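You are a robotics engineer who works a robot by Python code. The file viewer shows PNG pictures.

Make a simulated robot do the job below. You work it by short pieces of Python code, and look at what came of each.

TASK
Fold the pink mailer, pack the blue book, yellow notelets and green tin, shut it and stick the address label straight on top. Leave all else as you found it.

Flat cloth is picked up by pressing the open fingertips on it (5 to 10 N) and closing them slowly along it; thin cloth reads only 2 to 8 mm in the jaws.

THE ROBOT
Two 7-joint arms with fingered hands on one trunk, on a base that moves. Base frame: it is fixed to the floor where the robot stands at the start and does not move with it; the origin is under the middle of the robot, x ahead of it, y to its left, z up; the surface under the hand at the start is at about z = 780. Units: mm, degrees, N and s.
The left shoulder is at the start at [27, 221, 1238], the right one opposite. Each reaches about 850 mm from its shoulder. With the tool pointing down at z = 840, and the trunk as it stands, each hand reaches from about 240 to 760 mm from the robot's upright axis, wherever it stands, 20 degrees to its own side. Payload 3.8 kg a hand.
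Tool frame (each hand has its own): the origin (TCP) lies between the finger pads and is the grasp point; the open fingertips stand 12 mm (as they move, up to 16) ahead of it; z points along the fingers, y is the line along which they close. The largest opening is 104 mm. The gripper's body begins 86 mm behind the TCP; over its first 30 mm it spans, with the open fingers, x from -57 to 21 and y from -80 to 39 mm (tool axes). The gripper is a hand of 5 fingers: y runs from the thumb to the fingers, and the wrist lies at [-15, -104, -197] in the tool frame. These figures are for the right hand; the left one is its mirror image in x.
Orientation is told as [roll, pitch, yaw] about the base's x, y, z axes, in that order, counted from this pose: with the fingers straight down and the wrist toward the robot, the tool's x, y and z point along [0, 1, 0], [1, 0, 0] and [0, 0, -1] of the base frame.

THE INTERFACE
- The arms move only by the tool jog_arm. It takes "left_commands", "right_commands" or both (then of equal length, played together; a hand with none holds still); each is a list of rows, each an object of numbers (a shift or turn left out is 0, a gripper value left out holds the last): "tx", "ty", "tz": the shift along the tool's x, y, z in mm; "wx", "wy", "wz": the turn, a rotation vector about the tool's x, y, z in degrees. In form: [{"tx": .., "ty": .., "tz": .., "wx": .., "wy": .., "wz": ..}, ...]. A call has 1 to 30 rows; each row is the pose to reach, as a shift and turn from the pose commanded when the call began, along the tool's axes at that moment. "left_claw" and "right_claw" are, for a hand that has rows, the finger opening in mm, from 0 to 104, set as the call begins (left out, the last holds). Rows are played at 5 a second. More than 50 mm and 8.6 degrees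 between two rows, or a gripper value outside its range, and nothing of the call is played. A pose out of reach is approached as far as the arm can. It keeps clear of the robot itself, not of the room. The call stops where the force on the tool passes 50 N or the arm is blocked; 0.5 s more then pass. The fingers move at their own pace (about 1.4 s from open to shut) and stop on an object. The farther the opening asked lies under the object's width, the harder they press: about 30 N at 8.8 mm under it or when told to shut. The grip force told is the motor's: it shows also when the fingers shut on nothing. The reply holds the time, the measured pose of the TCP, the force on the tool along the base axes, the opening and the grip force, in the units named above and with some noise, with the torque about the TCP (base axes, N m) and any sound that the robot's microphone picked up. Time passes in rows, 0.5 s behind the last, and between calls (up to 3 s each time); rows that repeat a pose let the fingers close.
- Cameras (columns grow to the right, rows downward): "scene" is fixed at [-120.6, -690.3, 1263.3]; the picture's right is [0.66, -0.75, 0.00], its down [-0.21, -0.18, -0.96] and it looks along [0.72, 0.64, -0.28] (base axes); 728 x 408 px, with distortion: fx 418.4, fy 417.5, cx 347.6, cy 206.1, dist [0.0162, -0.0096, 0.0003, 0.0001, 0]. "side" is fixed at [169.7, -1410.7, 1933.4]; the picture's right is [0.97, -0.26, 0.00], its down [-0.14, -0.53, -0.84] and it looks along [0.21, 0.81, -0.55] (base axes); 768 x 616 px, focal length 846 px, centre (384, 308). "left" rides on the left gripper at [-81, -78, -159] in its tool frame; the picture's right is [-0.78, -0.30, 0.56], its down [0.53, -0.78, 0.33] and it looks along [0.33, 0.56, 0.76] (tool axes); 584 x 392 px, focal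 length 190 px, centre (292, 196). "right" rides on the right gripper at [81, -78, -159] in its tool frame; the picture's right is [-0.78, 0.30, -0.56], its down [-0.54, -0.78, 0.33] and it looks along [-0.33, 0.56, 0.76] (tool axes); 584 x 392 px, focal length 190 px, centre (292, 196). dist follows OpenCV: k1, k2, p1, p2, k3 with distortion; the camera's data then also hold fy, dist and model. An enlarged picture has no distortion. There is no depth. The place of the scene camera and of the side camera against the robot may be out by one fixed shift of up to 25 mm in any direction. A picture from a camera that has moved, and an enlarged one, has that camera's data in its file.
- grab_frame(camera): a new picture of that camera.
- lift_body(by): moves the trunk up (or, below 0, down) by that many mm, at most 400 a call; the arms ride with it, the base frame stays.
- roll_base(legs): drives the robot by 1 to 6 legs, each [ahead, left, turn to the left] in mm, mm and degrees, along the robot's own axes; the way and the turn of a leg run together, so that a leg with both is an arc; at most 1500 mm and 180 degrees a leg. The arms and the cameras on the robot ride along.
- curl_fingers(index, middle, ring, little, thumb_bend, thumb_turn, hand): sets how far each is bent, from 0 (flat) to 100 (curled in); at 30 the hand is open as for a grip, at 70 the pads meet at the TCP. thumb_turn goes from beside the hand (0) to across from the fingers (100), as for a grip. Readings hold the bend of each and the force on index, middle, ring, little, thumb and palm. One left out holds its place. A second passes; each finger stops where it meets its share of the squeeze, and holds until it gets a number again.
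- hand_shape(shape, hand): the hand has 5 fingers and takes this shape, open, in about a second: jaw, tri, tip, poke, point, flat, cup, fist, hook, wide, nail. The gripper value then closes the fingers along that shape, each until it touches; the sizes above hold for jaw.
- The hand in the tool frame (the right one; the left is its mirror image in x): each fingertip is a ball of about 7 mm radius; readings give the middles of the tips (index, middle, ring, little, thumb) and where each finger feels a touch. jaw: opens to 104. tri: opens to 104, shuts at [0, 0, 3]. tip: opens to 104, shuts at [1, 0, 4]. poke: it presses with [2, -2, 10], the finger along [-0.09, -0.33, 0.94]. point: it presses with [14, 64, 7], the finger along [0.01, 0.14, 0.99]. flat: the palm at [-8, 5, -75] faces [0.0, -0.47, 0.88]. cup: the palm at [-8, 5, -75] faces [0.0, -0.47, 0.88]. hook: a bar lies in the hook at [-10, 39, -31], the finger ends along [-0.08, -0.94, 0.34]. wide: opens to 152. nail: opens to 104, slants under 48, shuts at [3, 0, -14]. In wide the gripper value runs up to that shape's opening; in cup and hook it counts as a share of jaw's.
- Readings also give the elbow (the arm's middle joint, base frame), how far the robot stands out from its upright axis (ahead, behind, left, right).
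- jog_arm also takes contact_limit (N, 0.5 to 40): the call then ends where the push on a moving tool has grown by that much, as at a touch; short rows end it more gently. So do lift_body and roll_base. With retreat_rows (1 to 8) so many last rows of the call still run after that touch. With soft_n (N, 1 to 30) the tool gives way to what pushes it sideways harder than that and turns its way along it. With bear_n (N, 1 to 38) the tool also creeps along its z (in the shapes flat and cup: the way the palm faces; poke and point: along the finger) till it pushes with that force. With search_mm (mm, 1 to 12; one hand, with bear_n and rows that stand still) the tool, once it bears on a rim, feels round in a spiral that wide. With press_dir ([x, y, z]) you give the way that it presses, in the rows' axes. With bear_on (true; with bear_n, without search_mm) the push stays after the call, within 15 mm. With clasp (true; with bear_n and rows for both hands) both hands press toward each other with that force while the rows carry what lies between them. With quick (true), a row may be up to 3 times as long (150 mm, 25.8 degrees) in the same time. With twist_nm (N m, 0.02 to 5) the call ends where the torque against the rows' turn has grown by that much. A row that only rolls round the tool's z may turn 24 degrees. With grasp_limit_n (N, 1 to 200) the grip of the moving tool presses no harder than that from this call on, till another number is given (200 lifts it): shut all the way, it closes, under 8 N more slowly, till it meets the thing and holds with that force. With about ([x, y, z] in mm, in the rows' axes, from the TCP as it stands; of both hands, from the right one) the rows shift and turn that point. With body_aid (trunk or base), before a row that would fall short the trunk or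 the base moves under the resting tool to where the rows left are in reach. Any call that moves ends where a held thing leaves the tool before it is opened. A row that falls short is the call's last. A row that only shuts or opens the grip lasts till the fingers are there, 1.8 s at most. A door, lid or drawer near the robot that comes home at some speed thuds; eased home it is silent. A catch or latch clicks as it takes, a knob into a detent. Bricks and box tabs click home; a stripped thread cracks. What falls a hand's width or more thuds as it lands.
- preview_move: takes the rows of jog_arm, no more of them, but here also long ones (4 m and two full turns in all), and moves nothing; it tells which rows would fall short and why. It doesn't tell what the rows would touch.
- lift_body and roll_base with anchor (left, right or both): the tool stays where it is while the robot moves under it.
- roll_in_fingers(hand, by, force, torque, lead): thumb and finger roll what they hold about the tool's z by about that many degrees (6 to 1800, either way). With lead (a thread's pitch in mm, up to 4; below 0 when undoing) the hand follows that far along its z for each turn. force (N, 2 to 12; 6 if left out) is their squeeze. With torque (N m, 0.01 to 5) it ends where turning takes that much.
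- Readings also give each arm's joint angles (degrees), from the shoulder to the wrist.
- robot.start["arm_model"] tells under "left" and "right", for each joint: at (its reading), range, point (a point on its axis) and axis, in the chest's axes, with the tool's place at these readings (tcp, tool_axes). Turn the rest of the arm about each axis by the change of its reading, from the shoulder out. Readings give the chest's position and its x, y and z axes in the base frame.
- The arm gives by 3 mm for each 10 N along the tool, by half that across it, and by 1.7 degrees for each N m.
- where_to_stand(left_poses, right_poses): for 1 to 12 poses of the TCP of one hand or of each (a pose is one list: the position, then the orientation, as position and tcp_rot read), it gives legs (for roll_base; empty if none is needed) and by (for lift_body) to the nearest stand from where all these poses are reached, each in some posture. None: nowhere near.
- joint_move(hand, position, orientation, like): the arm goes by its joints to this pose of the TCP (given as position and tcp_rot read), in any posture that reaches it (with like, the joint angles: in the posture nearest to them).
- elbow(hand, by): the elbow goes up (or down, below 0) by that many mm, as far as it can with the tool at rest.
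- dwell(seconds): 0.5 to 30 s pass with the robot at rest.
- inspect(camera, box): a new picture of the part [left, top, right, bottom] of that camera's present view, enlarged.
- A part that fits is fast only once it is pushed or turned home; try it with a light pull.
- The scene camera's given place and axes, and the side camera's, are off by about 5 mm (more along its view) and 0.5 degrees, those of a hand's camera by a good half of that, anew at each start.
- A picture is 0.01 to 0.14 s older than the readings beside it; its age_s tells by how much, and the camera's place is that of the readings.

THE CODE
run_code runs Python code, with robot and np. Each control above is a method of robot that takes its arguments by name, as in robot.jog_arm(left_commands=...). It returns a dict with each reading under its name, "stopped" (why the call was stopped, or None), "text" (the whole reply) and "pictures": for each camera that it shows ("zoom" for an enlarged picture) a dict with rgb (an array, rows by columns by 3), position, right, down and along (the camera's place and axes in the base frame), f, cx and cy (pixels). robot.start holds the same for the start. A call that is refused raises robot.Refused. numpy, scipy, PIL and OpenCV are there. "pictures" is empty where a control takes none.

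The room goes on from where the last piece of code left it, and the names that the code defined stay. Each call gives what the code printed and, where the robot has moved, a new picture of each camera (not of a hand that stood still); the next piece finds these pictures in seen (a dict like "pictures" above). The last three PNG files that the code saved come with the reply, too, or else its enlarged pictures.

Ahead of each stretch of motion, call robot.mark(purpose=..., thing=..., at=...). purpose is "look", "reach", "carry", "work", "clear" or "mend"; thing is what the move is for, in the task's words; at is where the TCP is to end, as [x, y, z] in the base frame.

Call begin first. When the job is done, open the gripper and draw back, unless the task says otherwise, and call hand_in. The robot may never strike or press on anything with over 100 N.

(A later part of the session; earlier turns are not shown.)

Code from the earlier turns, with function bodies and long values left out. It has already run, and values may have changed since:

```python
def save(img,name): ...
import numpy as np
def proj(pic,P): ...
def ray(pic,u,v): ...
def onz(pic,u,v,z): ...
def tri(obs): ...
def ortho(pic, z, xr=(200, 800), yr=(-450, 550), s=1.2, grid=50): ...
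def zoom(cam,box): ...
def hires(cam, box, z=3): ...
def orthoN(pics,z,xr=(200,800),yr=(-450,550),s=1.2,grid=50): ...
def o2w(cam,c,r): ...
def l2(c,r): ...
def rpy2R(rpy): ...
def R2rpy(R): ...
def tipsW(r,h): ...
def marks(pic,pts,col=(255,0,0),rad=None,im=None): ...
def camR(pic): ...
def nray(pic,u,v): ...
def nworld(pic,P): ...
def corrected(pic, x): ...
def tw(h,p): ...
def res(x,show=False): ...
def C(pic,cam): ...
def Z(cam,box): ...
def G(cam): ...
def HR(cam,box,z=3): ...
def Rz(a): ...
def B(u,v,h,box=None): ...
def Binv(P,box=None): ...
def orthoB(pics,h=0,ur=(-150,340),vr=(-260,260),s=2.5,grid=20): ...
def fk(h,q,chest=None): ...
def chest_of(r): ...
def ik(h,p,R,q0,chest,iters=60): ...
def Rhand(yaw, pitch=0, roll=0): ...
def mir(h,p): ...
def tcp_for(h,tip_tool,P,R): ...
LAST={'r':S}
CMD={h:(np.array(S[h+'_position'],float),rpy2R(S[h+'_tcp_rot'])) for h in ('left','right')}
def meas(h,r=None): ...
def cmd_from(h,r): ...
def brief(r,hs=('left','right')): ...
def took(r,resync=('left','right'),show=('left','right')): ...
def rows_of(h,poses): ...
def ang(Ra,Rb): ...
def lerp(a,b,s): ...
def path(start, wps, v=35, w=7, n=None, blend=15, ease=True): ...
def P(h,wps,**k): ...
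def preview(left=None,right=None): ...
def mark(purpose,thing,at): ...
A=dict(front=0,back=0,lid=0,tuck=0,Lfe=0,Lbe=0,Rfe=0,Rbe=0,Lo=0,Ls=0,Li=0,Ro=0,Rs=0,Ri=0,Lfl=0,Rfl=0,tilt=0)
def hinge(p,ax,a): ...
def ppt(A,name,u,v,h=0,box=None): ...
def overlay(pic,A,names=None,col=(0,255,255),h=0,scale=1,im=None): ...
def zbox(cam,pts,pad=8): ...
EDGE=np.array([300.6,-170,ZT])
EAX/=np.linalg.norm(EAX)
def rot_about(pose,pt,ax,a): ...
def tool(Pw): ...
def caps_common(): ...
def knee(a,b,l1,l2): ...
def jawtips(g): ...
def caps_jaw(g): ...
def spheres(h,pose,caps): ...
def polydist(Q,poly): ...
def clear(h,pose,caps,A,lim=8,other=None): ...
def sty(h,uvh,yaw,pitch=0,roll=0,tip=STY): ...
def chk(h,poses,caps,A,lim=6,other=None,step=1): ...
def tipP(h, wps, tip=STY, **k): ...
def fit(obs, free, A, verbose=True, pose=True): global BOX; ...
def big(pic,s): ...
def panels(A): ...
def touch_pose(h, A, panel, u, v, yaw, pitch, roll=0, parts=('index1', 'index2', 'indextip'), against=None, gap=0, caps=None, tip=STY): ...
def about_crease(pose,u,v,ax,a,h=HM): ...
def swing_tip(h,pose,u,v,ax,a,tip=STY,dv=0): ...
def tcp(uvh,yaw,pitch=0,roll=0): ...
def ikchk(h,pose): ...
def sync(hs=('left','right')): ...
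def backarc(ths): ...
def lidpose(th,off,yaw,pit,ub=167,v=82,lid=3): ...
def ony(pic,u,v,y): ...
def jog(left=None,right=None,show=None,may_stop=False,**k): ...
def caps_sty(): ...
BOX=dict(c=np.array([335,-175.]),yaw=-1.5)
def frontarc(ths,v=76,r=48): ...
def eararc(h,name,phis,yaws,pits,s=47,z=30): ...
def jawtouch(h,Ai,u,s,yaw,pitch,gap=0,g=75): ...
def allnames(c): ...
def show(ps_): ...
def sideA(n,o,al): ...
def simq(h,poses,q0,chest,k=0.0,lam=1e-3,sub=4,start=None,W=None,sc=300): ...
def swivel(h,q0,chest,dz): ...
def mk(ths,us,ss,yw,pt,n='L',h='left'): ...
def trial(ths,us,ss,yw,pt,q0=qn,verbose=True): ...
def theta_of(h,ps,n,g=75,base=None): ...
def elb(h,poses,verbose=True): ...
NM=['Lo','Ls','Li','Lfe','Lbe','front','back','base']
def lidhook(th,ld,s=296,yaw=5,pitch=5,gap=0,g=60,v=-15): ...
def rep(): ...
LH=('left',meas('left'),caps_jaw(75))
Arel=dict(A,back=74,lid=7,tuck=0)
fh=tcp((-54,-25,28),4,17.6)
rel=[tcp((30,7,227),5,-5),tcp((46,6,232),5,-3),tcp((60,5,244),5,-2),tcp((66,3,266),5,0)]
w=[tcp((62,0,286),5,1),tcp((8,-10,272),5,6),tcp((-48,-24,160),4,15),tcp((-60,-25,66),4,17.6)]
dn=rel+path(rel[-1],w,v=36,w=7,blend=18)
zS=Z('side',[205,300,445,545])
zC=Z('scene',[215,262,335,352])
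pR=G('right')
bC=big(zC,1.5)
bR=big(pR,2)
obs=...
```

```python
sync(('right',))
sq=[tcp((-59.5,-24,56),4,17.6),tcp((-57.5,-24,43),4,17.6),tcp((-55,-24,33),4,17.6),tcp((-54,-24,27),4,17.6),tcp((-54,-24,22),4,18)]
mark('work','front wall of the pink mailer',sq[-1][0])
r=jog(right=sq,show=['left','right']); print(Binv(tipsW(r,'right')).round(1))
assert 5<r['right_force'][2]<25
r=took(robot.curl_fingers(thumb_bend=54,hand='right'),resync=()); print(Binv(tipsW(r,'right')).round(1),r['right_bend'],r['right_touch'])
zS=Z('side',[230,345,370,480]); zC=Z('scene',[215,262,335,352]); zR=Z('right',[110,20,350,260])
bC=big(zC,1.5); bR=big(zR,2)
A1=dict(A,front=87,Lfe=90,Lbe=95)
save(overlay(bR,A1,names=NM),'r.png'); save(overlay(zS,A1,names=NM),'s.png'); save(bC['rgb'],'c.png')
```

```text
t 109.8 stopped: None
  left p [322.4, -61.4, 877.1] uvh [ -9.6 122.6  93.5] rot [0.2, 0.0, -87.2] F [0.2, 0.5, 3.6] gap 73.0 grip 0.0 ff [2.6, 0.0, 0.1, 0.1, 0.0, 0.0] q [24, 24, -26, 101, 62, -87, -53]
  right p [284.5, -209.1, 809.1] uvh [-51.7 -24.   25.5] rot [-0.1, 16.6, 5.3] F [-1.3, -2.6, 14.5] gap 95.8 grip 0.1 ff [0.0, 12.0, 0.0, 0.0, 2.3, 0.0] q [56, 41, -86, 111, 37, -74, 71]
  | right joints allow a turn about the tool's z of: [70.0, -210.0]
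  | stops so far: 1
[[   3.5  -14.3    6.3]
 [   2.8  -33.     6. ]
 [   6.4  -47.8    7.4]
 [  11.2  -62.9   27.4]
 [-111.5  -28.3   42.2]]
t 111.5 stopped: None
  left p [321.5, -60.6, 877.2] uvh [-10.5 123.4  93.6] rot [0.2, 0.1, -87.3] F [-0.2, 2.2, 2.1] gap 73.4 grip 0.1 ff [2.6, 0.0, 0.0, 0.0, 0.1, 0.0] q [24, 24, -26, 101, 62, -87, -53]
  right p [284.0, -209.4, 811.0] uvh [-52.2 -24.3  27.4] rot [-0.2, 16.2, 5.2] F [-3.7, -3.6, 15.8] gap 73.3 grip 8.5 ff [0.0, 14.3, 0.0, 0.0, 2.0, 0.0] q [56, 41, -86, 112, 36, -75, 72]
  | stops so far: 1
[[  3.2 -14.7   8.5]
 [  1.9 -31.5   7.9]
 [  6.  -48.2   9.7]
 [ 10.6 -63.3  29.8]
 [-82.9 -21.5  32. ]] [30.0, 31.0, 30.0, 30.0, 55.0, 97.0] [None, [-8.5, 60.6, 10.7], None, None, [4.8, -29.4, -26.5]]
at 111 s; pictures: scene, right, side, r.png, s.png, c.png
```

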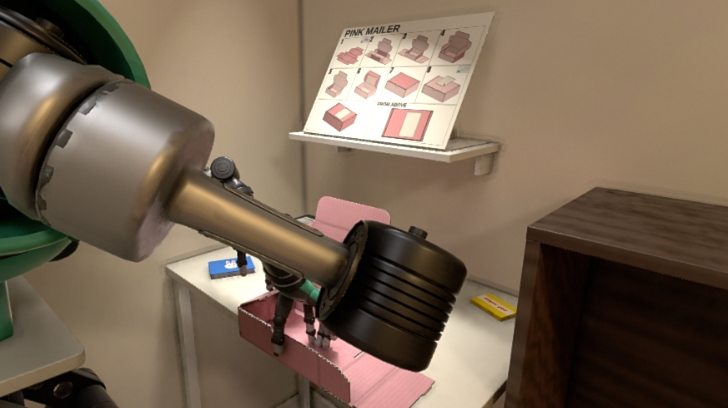

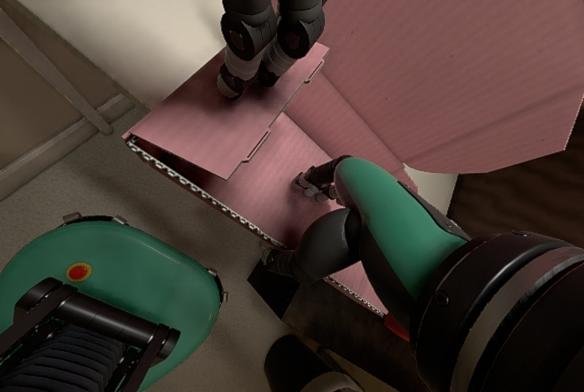

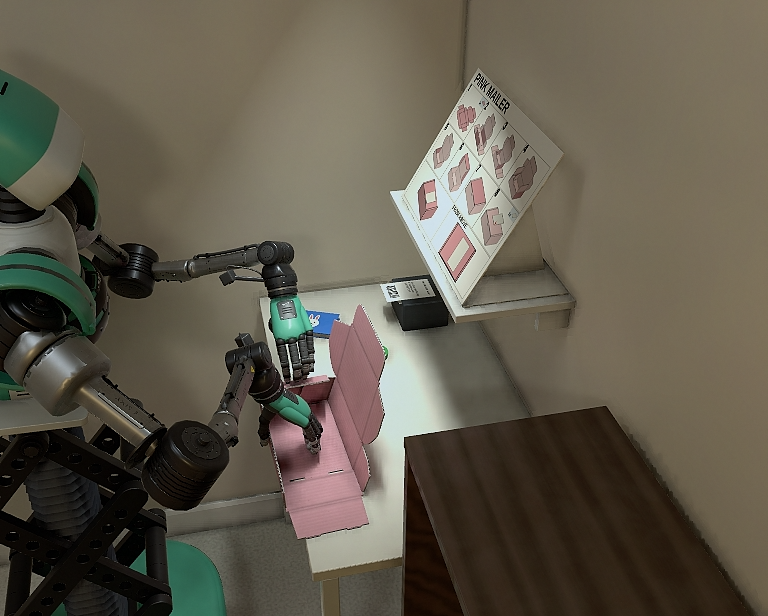

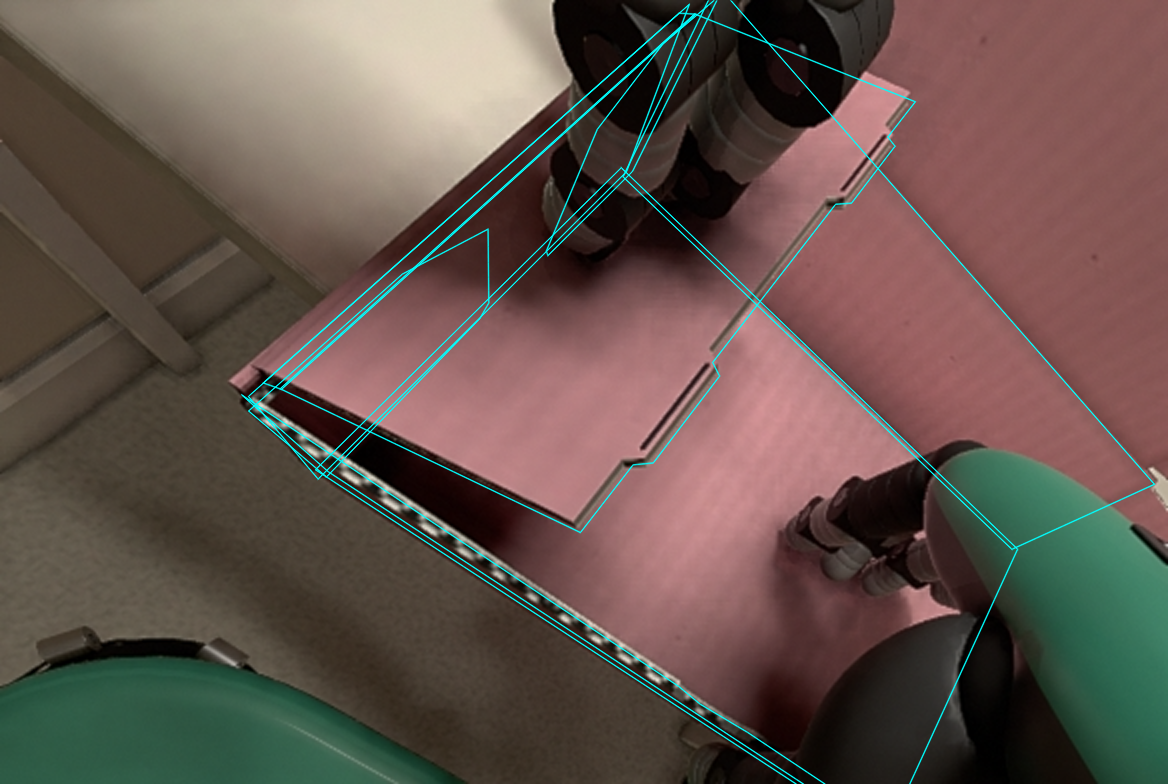

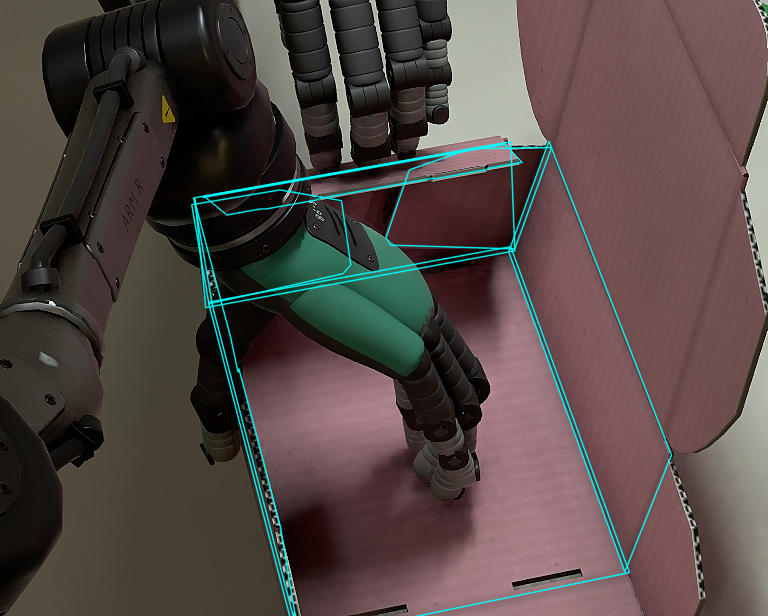

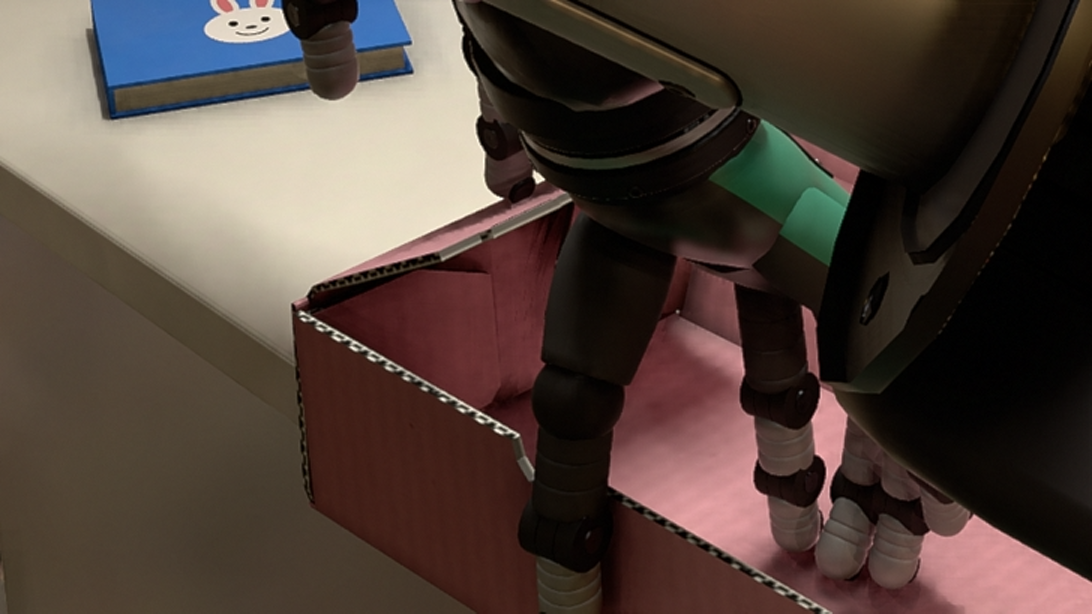

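```python
A.update(front=87,Lfe=90,Lbe=95,Lo=89,Ls=40,Li=18)
HOLD=('right',meas('right'),caps_jaw(90))
sync(('left',)); print(Binv(CMD['left'][0]).round(1))
als=(70,80,90,100,110,120)
AA=[dict(A,Lo=89.5,Ls=45,Li=al-45) for al in als]
ro=[jawtouch('left',a,-14,s,90,0) for a,s in zip(AA,(33,34,35,36,37,38))]; show(ro)
chk('left',ro,caps_jaw(75),AA,lim=0,other=HOLD); o=elb('left',ro)
mark('work','left side wall of the pink mailer',ro[-1][0])
r=jog(left=ro,contact_limit=7,show=['left','right'])
print(Binv(tipsW(r,'left')).round(1)); print(r['left_touch'])
zS=Z('side',[260,355,350,430]); zC=Z('scene',[225,275,315,345]); zR=Z('right',[110,20,350,260]); zL=Z('left',[210,120,400,280])
bC=big(zC,1.5); bR=big(zR,2); bS=big(zS,1.5)
save(bR['rgb'],'r.png'); save(bS['rgb'],'s.png'); save(bC['rgb'],'c.png')
```

```text
[-10.1 123.2  92.7]
0 [ -8. 121.  90.] [  0.   0. -90.]
1 [ -8. 117.  85.] [  0.   0. -90.]
2 [ -8. 114.  79.] [  0.   0. -90.]
3 [ -8. 112.  73.] [  0.   0. -90.]
4 [ -8. 111.  66.] [  0.   0. -90.]
5 [ -8. 111.  59.] [  0.   0. -90.]
0 {'middletip|Li': -0.3, 'indextip|Li': -0.0}
1 {'middletip|Li': -0.3, 'indextip|Li': -0.0}
2 {'middletip|Li': -0.3, 'indextip|Li': -0.0}
3 {'middletip|Li': -0.3}
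4 {'middletip|Li': -0.3, 'indextip|Li': -0.0}
5 {'middletip|Li': -0.3, 'indextip|Li': -0.0}
left elbow x 46.0 51.0 y 178.0 186.0 z 987.0 992.0 q end [ 24.  22. -29.  96.  61. -84. -57.] margin [ 90.  45. 118.  44. 102.  28. 115.]
t 113.3 stopped: stopped in row 5 (left hand): the force on the tool changed by as much as was asked; the commanded pose now lies on the row's line, as far along as the tool got
  left p [327.7, -72.8, 861.6] uvh [ -4.7 111.   78. ] rot [0.4, -0.5, -88.3] F [0.4, 1.0, 3.6] gap 74.9 grip 0.0 ff [0.1, 3.4, 0.1, 0.1, 0.0, 0.0] q [25, 22, -28, 98, 62, -85, -56]
  right p [285.2, -207.8, 810.9] uvh [-50.9 -22.7  27.3] rot [-0.3, 15.5, 5.1] F [-1.5, -0.8, 4.9] gap 72.4 grip 3.1 ff [0.1, 4.9, 0.0, 0.2, 1.4, 0.0] q [56, 41, -86, 112, 35, -75, 72]
  | left joints allow a turn about the tool's z of: [140.0, -120.0]
  | stops so far: 1
  | stopped in row 5 (left hand): the force on the tool changed by as much as was asked; the commanded pose now lies on the row's line, as far along as the tool got
[[-10.8  66.2  75.1]
 [  6.6  64.2  74.3]
 [ 24.1  65.5  78.2]
 [ 37.3  66.5  90.9]
 [ -4.7 155.8  74.7]]
[None, [8.4, 47.9, 12.1], None, None, None]
at 113 s; pictures: scene, left, side, r.png, s.png, c.png
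```

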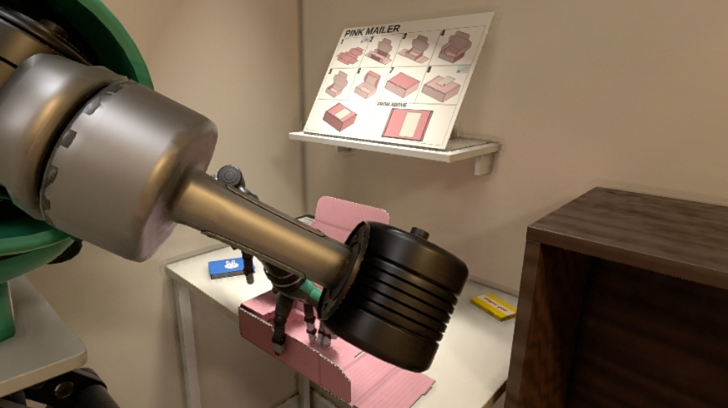

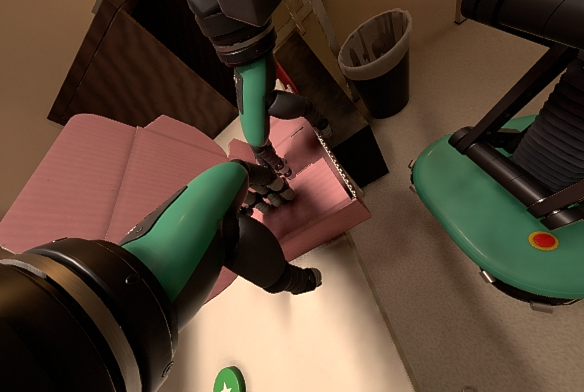

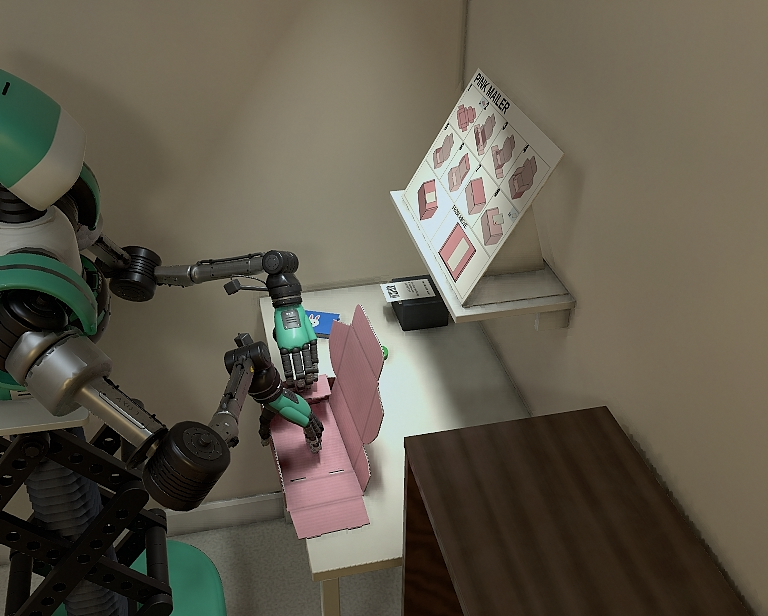

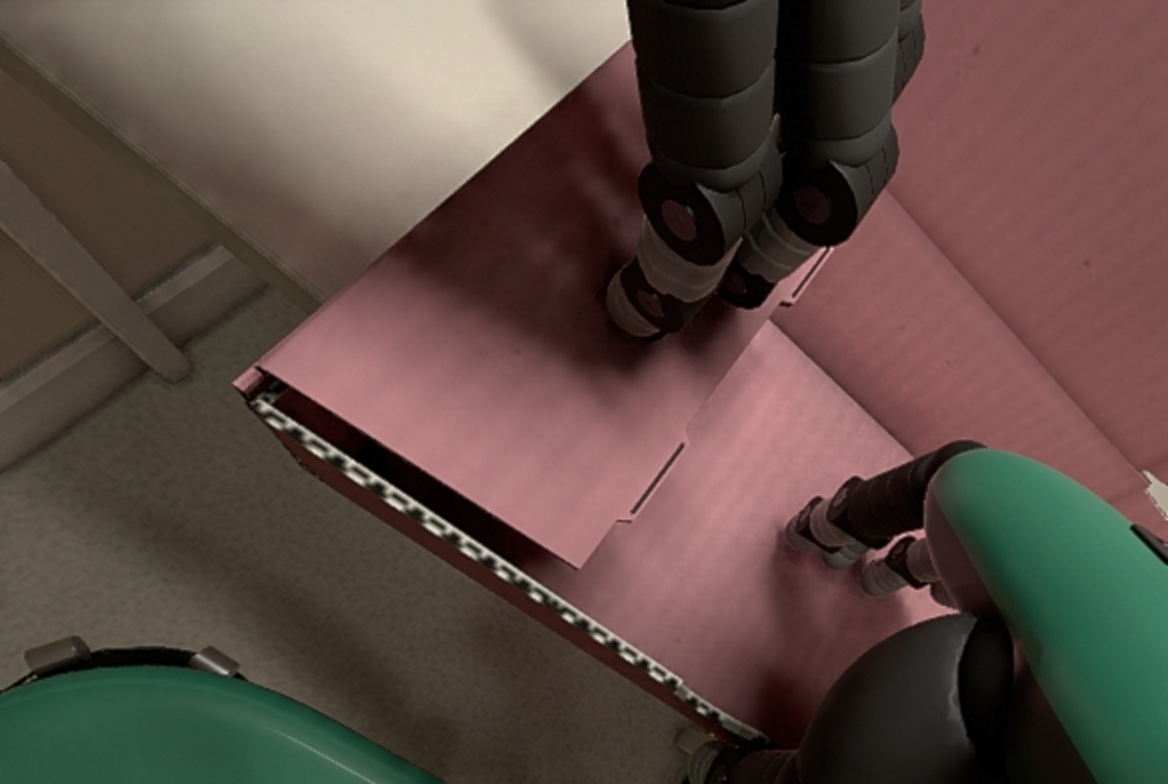

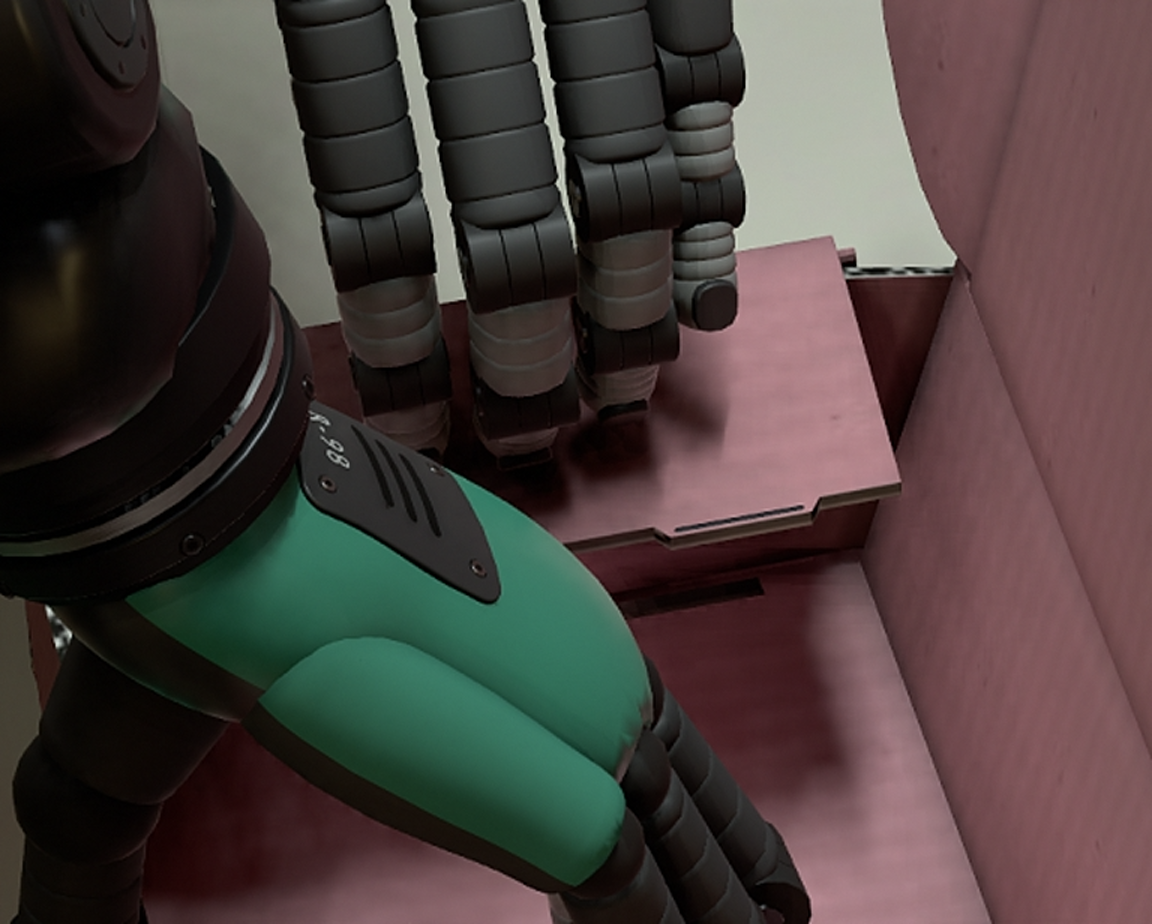

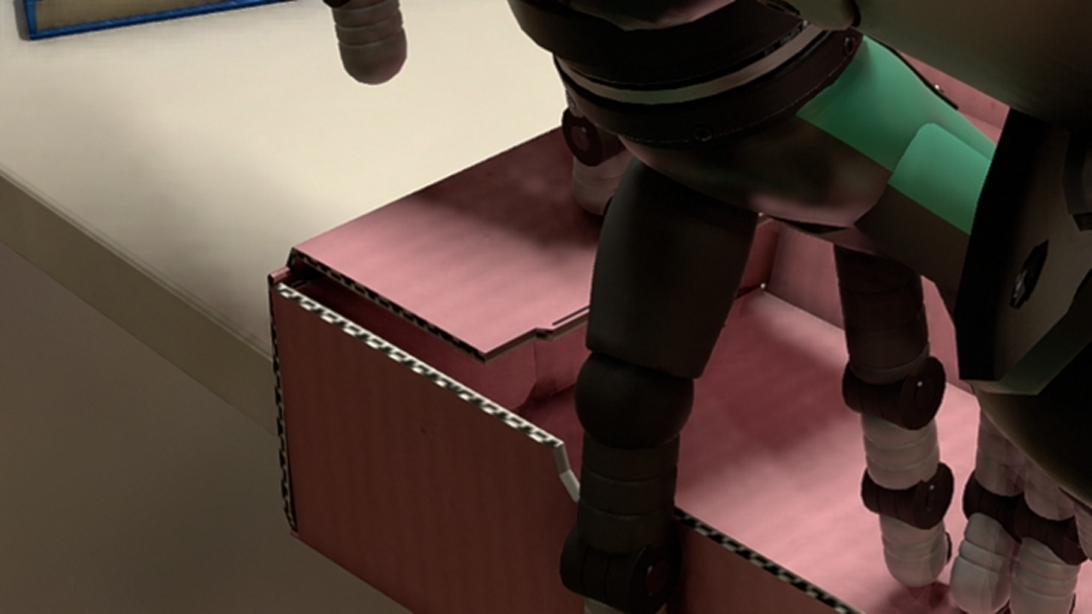

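```python
sync(); print(Binv(CMD['left'][0]).round(1),Binv(CMD['right'][0]).round(1))
pr,Rr_=CMD['right']
rs=[(pr+[0,0,-2],Rr_),(pr+[0,0,-4],Rr_),(pr+[0,0,-5],Rr_)]
ls=[tcp((-5,111,75),-90),tcp((-5,111.5,72),-90),tcp((-5,112,69.5),-90),tcp((-5,112,68),-90)]
mark('work','left side wall of the pink mailer',ls[-1][0])
r=jog(left=ls,right=rs,show=['left','right'])
print(Binv(tipsW(r,'left')).round(1)); print(r['left_touch'])
zS=Z('side',[260,355,350,430]); zC=Z('scene',[225,275,315,345]); zR=Z('right',[110,20,350,260]); zL=Z('left',[210,120,400,280])
bC=big(zC,1.5); bR=big(zR,2); bS=big(zS,1.5)
save(bR['rgb'],'r.png'); save(bS['rgb'],'s.png'); save(bC['rgb'],'c.png')
```

```text
[ -8.5 112.1  77.5] [-51.5 -24.2  26.4]
t 114.6 stopped: None
  left p [327.5, -74.4, 855.4] uvh [ -4.9 109.4  71.8] rot [0.4, -1.3, -88.5] F [-1.6, -1.4, 9.6] gap 74.9 grip 0.1 ff [0.2, 8.8, 0.0, 0.0, 0.0, 0.0] q [25, 22, -28, 97, 62, -84, -57]
  right p [286.1, -207.8, 809.9] uvh [-50.  -22.7  26.3] rot [-0.3, 14.8, 5.1] F [-2.1, -0.8, 11.0] gap 72.3 grip 5.7 ff [0.1, 10.1, 0.1, 0.0, 1.5, 0.1] q [56, 41, -86, 112, 34, -74, 72]
  | left joints allow a turn about the tool's z of: [140.0, -120.0]
  | right joints allow a turn about the tool's z of: [80.0, -210.0]
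  | stops so far: 1
[[-12.   65.3  69.3]
 [  5.1  63.5  69.9]
 [ 23.7  63.8  72.6]
 [ 36.9  65.   85.3]
 [ -4.8 154.2  67.9]]
[None, [7.9, 46.9, 10.6], None, None, None]
at 115 s; pictures: scene, left, side, r.png, s.png, c.png
```

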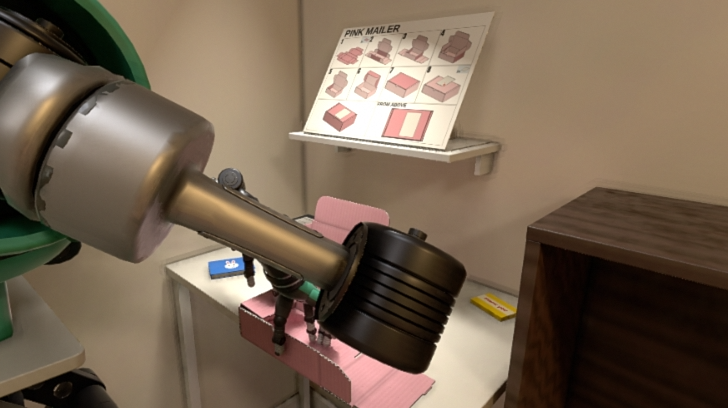

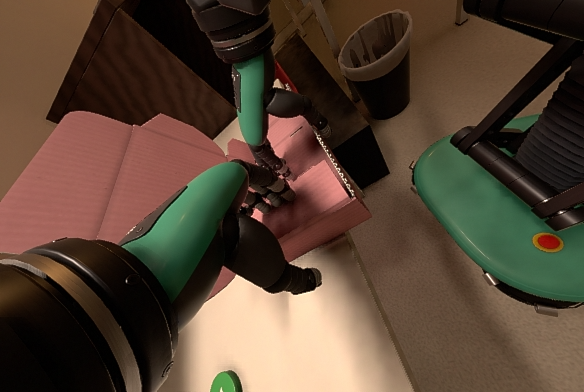

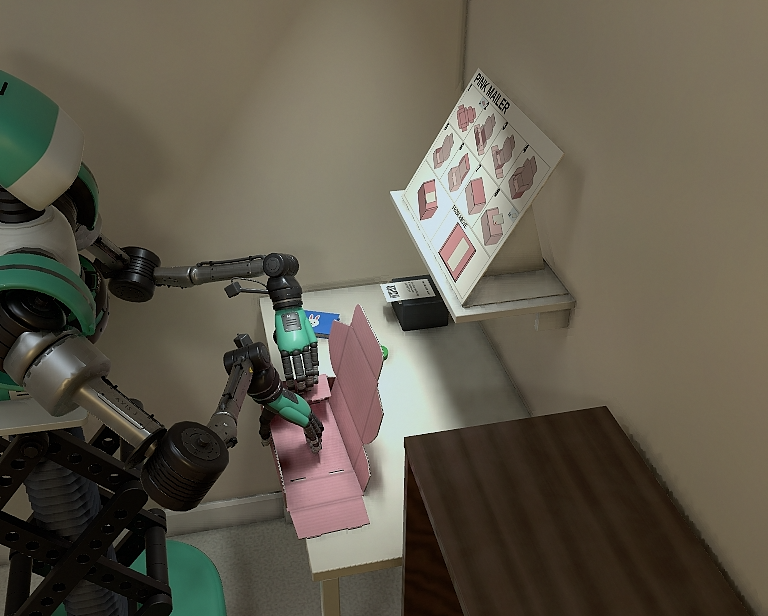

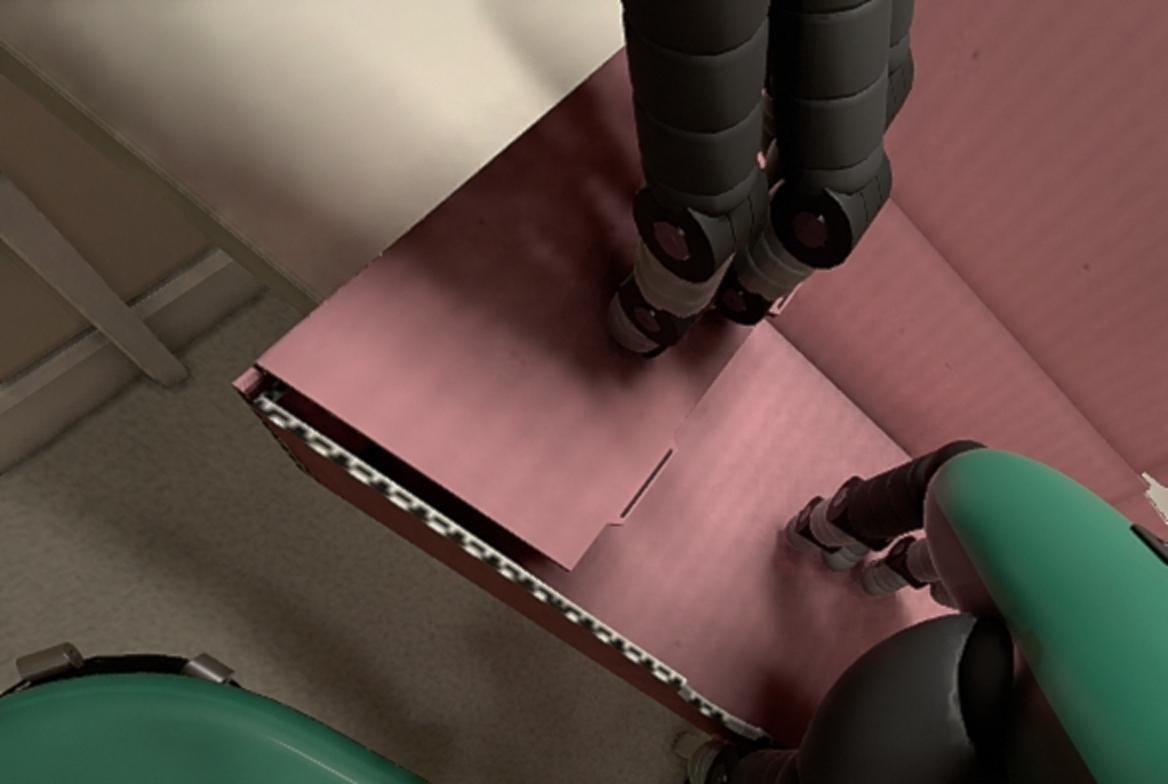

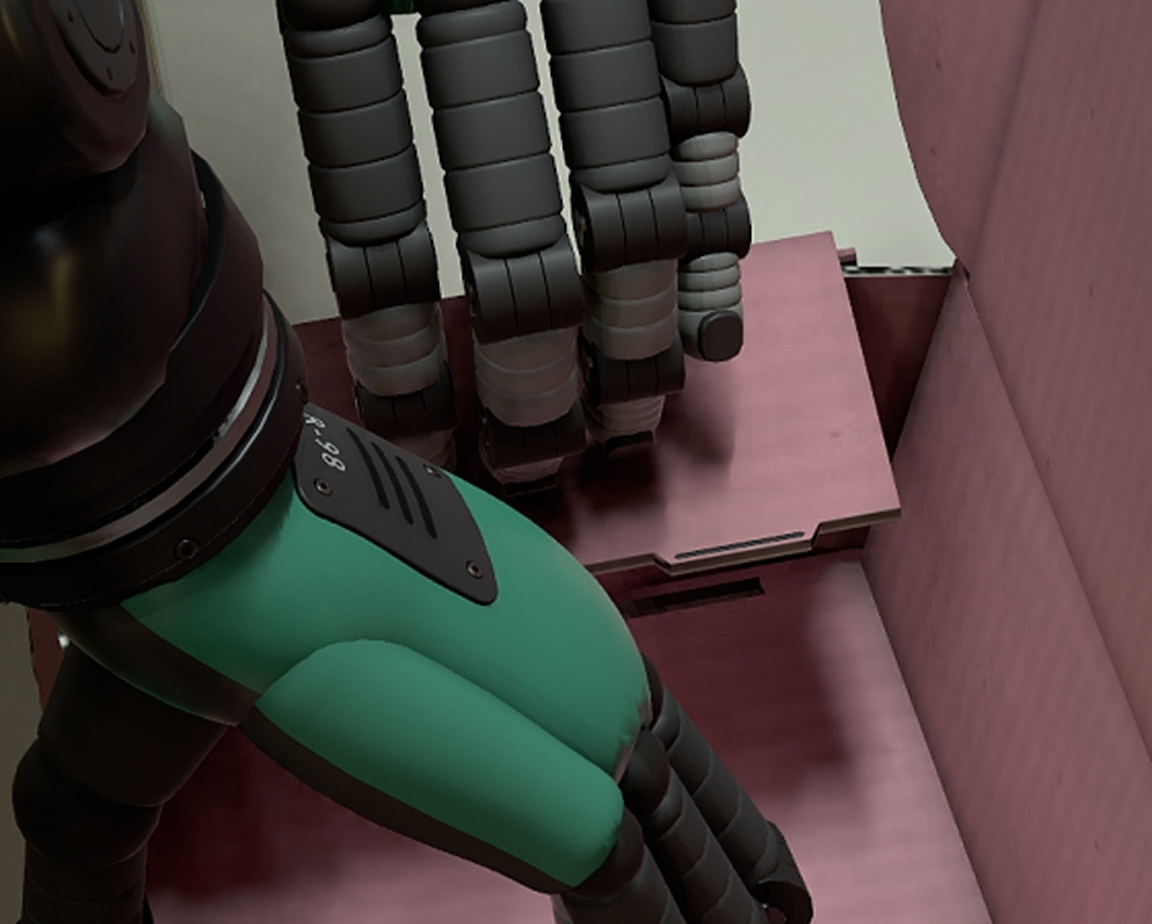

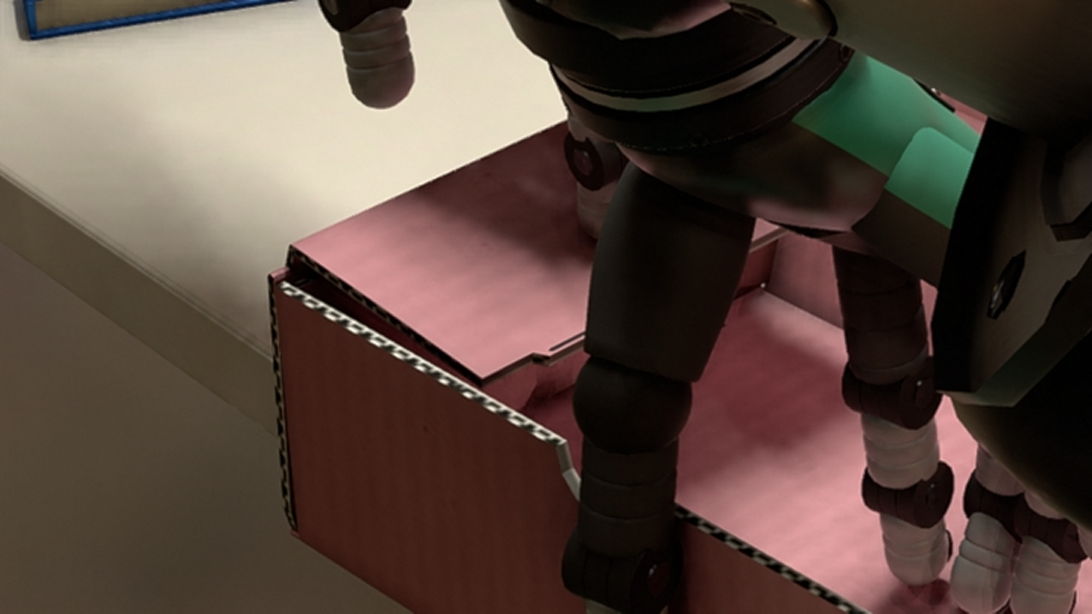

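```python
obs=[(bS,901,517,'Li',63.5,238.8,0),(bR,571,571,'Li',-63.5,238.8,-3),(bC,483,379,'Li',-63.5,238.8,-3),(bS,832,231,'Li',66.7,177,-3),(bR,256,363,'Li',-66.7,177,-3),(bC,291,246,'Li',-66.7,177,-3),
 (bS,853,248,'Lo',70.5,171.5,-3),(bR,231,382,'Lo',-70.5,171.5,-3),(bC,269,276,'Lo',-70.5,171.5,-3),(bC,567,440,'front',-132.3,10,0),(bC,293,534,'base',-70.5,107.3,-2),(bS,962,259,'back',131.7,105.3,0),(bS,862,561,'base',69,105.3,0),(bC,764,286,'base',69,105.3,0)]
A.update(Ls=20,Li=80); fit(obs,['front','back','Lo','Ls','Li'],A); rep()
e=Binv(EDGE); ax=EAX@Rz(BOX['yaw']); print([ (v,round(e[0]+(v-e[1])*ax[0]/ax[1],1)) for v in (107,0,-107,-210)])
```

```text
c [ 335.8 -184.2] yaw 1.36 {'front': np.float64(89.0), 'back': np.float64(71.4), 'Lo': np.float64(90.2), 'Ls': np.float64(13.8), 'Li': np.float64(84.8)} err [0.4 0.9 0.5 0.8 0.5 0.9 0.7 0.5 0.7 0.5 1.  0.1 1.6 0.7]
Lfe -127.5 144 [-31.4 103.8  57.7]
Lfe -114 170 [ -5.1 103.8  44.7]
Lbe 127 144 [ 51.1 100.4  65.7]
Lbe 114 169.5 [22.9 98.2 61.5]
Lo 0 171.5 [  0.  105.5  62.7]
Li 0 177 [ -0.  105.9  66.6]
Li 0 238.8 [ 0.  44.9 57. ]
[[-12.5 216.2  -8.8]
 [  4.6 217.9  -9.8]
 [ 23.2 217.  -12.4]
 [ 36.4 213.9 -24.7]
 [ -5.7 128.6   6.2]]
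[(107, np.float64(-30.0)), (0, np.float64(-35.6)), (-107, np.float64(-41.3)), (-210, np.float64(-46.7))]
at 115 s; pictures: none, as the robot has not moved
```

```python
RING=np.array([-28.7,45.6,0.4]); IDX=np.array([6.6,45.1,4.2])
def caps_v(g=75):
    return [c for c in caps_jaw(g) if not c[0].startswith('middle')]+[('fist',(-11,29,-80),(-10,21,-30),8.5),('fist',(-10,21,-30),(-10,-7,-40),8)]
def rigid(ps,c,dyaw,dx):
    Q=Rz(dyaw); return (np.r_[c,0]+Q@(ps[0]-np.r_[c,0])+np.r_[dx,0],Q@ps[1])
sync(); BOX0=dict(BOX)
dy=-12.0; dxy=np.array([23.,0])
N_=6; ww=np.cumsum([0.5,1,1,1,0.7,0.35]); ww/=ww[-1]
Ls_=[rigid(CMD['left'],BOX0['c'],dy*s,dxy*s) for s in ww]; Rs_=[rigid(CMD['right'],BOX0['c'],dy*s,dxy*s) for s in ww]
BOX=dict(c=BOX0['c']+dxy,yaw=BOX0['yaw']+dy)
def edges():
    e=Binv(EDGE); ax=EAX@Rz(BOX['yaw']); print('table edge u at v:',[ (v,round(float(e[0]+(v-e[1])*ax[0]/ax[1]),1)) for v in (107,0,-107,-210)])
edges()
def rg(uvh,yaw,pitch,roll): return sty('left',uvh,yaw,pitch,roll,RING)
W=[rg((18,66,84),-93,0,-7),rg((-50,67,84),-117,0,-7),rg((-52,66.5,81),-118,0,8),rg((-50,66,75),-118,0,22)]
sl=path(Ls_[-1],W,v=16,w=7,blend=6)
o=elb('left',Ls_+sl); o=elb('right',Rs_)
for ps in sl: print(Binv(ps[0]+ps[1]@mir('left',RING)).round(0),Binv(ps[0]+ps[1]@mir('left',IDX)).round(0),Binv(ps[0]+ps[1]@mir('left',jawtips(75)[4])).round(0))
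RH=('right',Rs_[-1],caps_jaw(90))
chk('left',sl,caps_v(),dict(A,Li=62),lim=5,other=RH)
BOX=BOX0
```

```text
table edge u at v: [(107, -76.2), (0, -59.3), (-107, -42.4), (-210, -26.1)]
left elbow x 50.0 129.0 y 140.0 196.0 z 992.0 1035.0 q end [  26.   26.  -28.   93.   74.  -88. -105.] margin [ 92.  38. 111.  50.  90.   8.  67.]
right elbow x 122.0 130.0 y -525.0 -505.0 z 1081.0 1089.0 q end [ 55.  35. -84. 106.  35. -79.  81.] margin [115.  58.  61.  34. 128.  36.  91.]
[22. 67. 73.] [-14.  68.  71.] [ -6. 158.  72.]
[15. 66. 83.] [-21.  69.  84.] [ -8. 159.  84.]
[-3. 65. 84.] [-38.  72.  85.] [-15. 160.  85.]
[-20.  65.  84.] [-54.  76.  85.] [-22. 161.  85.]
[-38.  66.  84.] [-71.  80.  85.] [-29. 161.  85.]
[-50.  67.  83.] [-81.  83.  81.] [-34. 161.  82.]
[-51.  67.  82.] [-82.  83.  76.] [-34. 160.  78.]
[-51.  66.  80.] [-81.  83.  71.] [-33. 160.  73.]
[-51.  66.  78.] [-80.  82.  65.] [-32. 159.  68.]
[-50.  66.  76.] [-78.  81.  60.] [-31. 159.  64.]
[-50.  66.  75.] [-77.  81.  58.] [-30. 158.  62.]
0 {'index2|Li': -5.2, 'ringtip|Li': -4.4, 'ring2|Li': -3.4, 'indextip|Li': -2.2, 'littletip|Li': 2.2}
1 {'ringtip|Li': -2.6, 'indextip|Li': -1.9}
2 {'ringtip|Li': -2.1, 'indextip|Li': -0.3}
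3 {'ringtip|Li': -2.0, 'indextip|Li': 0.6}
4 {'ringtip|Li': -1.8, 'indextip|Li': 2.9, 'palm|OTHER cam': 27.9}
5 {'ringtip|Li': -2.4, 'palm|OTHER cam': 25.1}
6 {'ringtip|Li': -3.9, 'palm|OTHER cam': 27.0}
7 {'ringtip|Li': -5.8, 'ring2|Li': 3.7, 'palm|OTHER cam': 28.9}
8 {'ringtip|Li': -7.0, 'indextip|front': 1.0, 'ring2|Li': 1.0}
9 {'ringtip|Li': -6.7, 'indextip|front': -1.2, 'ring2|Li': -1.1}
10 {'ringtip|Li': -5.6, 'ring2|Li': -2.2, 'indextip|front': -1.9, 'index2|front': 4.0}
at 115 s; pictures: scene, side
```

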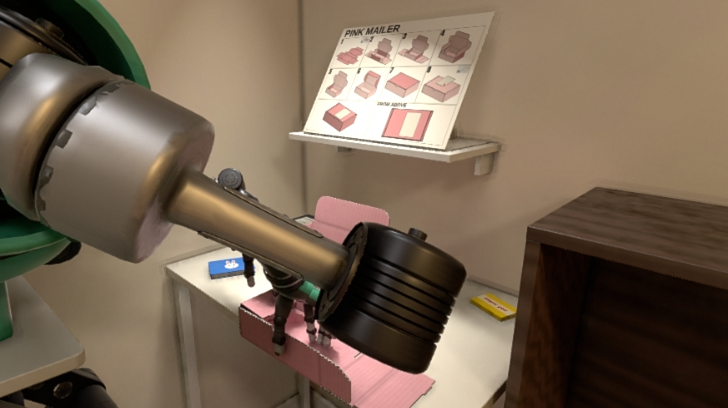

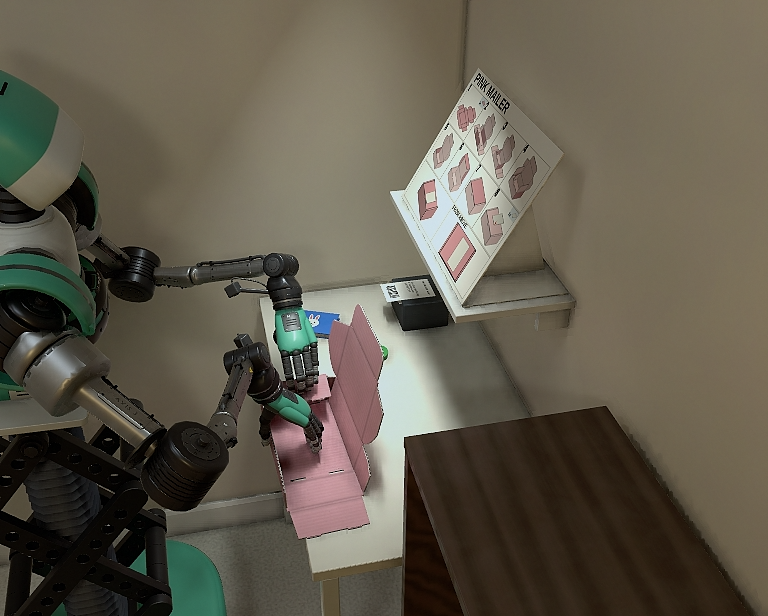

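```python
Rs_=[(p+[0,0,-3*min(1,(i+1)/2)],R) for i,(p,R) in enumerate(Rs_)]
Ls_=[(p+[0,0,2*min(1,(i+1)/2)],R) for i,(p,R) in enumerate(Ls_)]
mark('carry','pink mailer',Ls_[-1][0])
r=jog(left=Ls_,right=Rs_,show=['left','right'])
BOX=dict(c=BOX0['c']+dxy,yaw=BOX0['yaw']+dy)
print(Binv(tipsW(r,'left')).round(1),Binv(tipsW(r,'right')).round(1))
zS=Z('side',[205,300,445,545]); zC=Z('scene',[225,262,345,352]); zR=Z('right',[110,20,350,260])
bC=big(zC,1.5); bR=big(zR,2); bS=big(zS,1.5)
save(overlay(bR,A,names=NM),'r.png'); save(overlay(bS,A),'s.png'); save(overlay(bC,A,names=NM),'c.png')
```

```text
t 116.3 stopped: None
  left p [372.6, -73.1, 857.3] uvh [ 39.5 110.2  73.7] rot [0.2, -0.3, -100.6] F [-1.1, 0.7, 5.0] gap 74.0 grip 0.1 ff [0.0, 4.7, 0.1, 0.0, 0.0, 0.1] q [38, 17, -31, 78, 66, -90, -72]
  right p [303.6, -195.5, 808.7] uvh [-32.4 -10.5  25.1] rot [0.1, 14.4, -6.1] F [-5.6, 0.0, 15.5] gap 74.1 grip 9.9 ff [0.1, 15.4, 0.0, 0.1, 3.0, 0.0] q [55, 36, -84, 108, 33, -79, 82]
  | left joints allow a turn about the tool's z of: [110.0, -150.0]
  | right joints allow a turn about the tool's z of: [80.0, -210.0]
  | stops so far: 1
[[-12.8  67.   69.7]
 [  5.1  68.4  69.9]
 [ 21.8  66.2  73.6]
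 [ 35.1  67.2  86.3]
 [ -6.9 156.5  70.6]] [[  3.6 -10.7   8. ]
 [  4.1 -26.2   6.2]
 [  7.  -44.2   9. ]
 [ 11.2 -59.3  29.2]
 [-83.7 -19.7  29.4]]
at 116 s; pictures: scene, right, left, side, r.png, s.png, c.png
```

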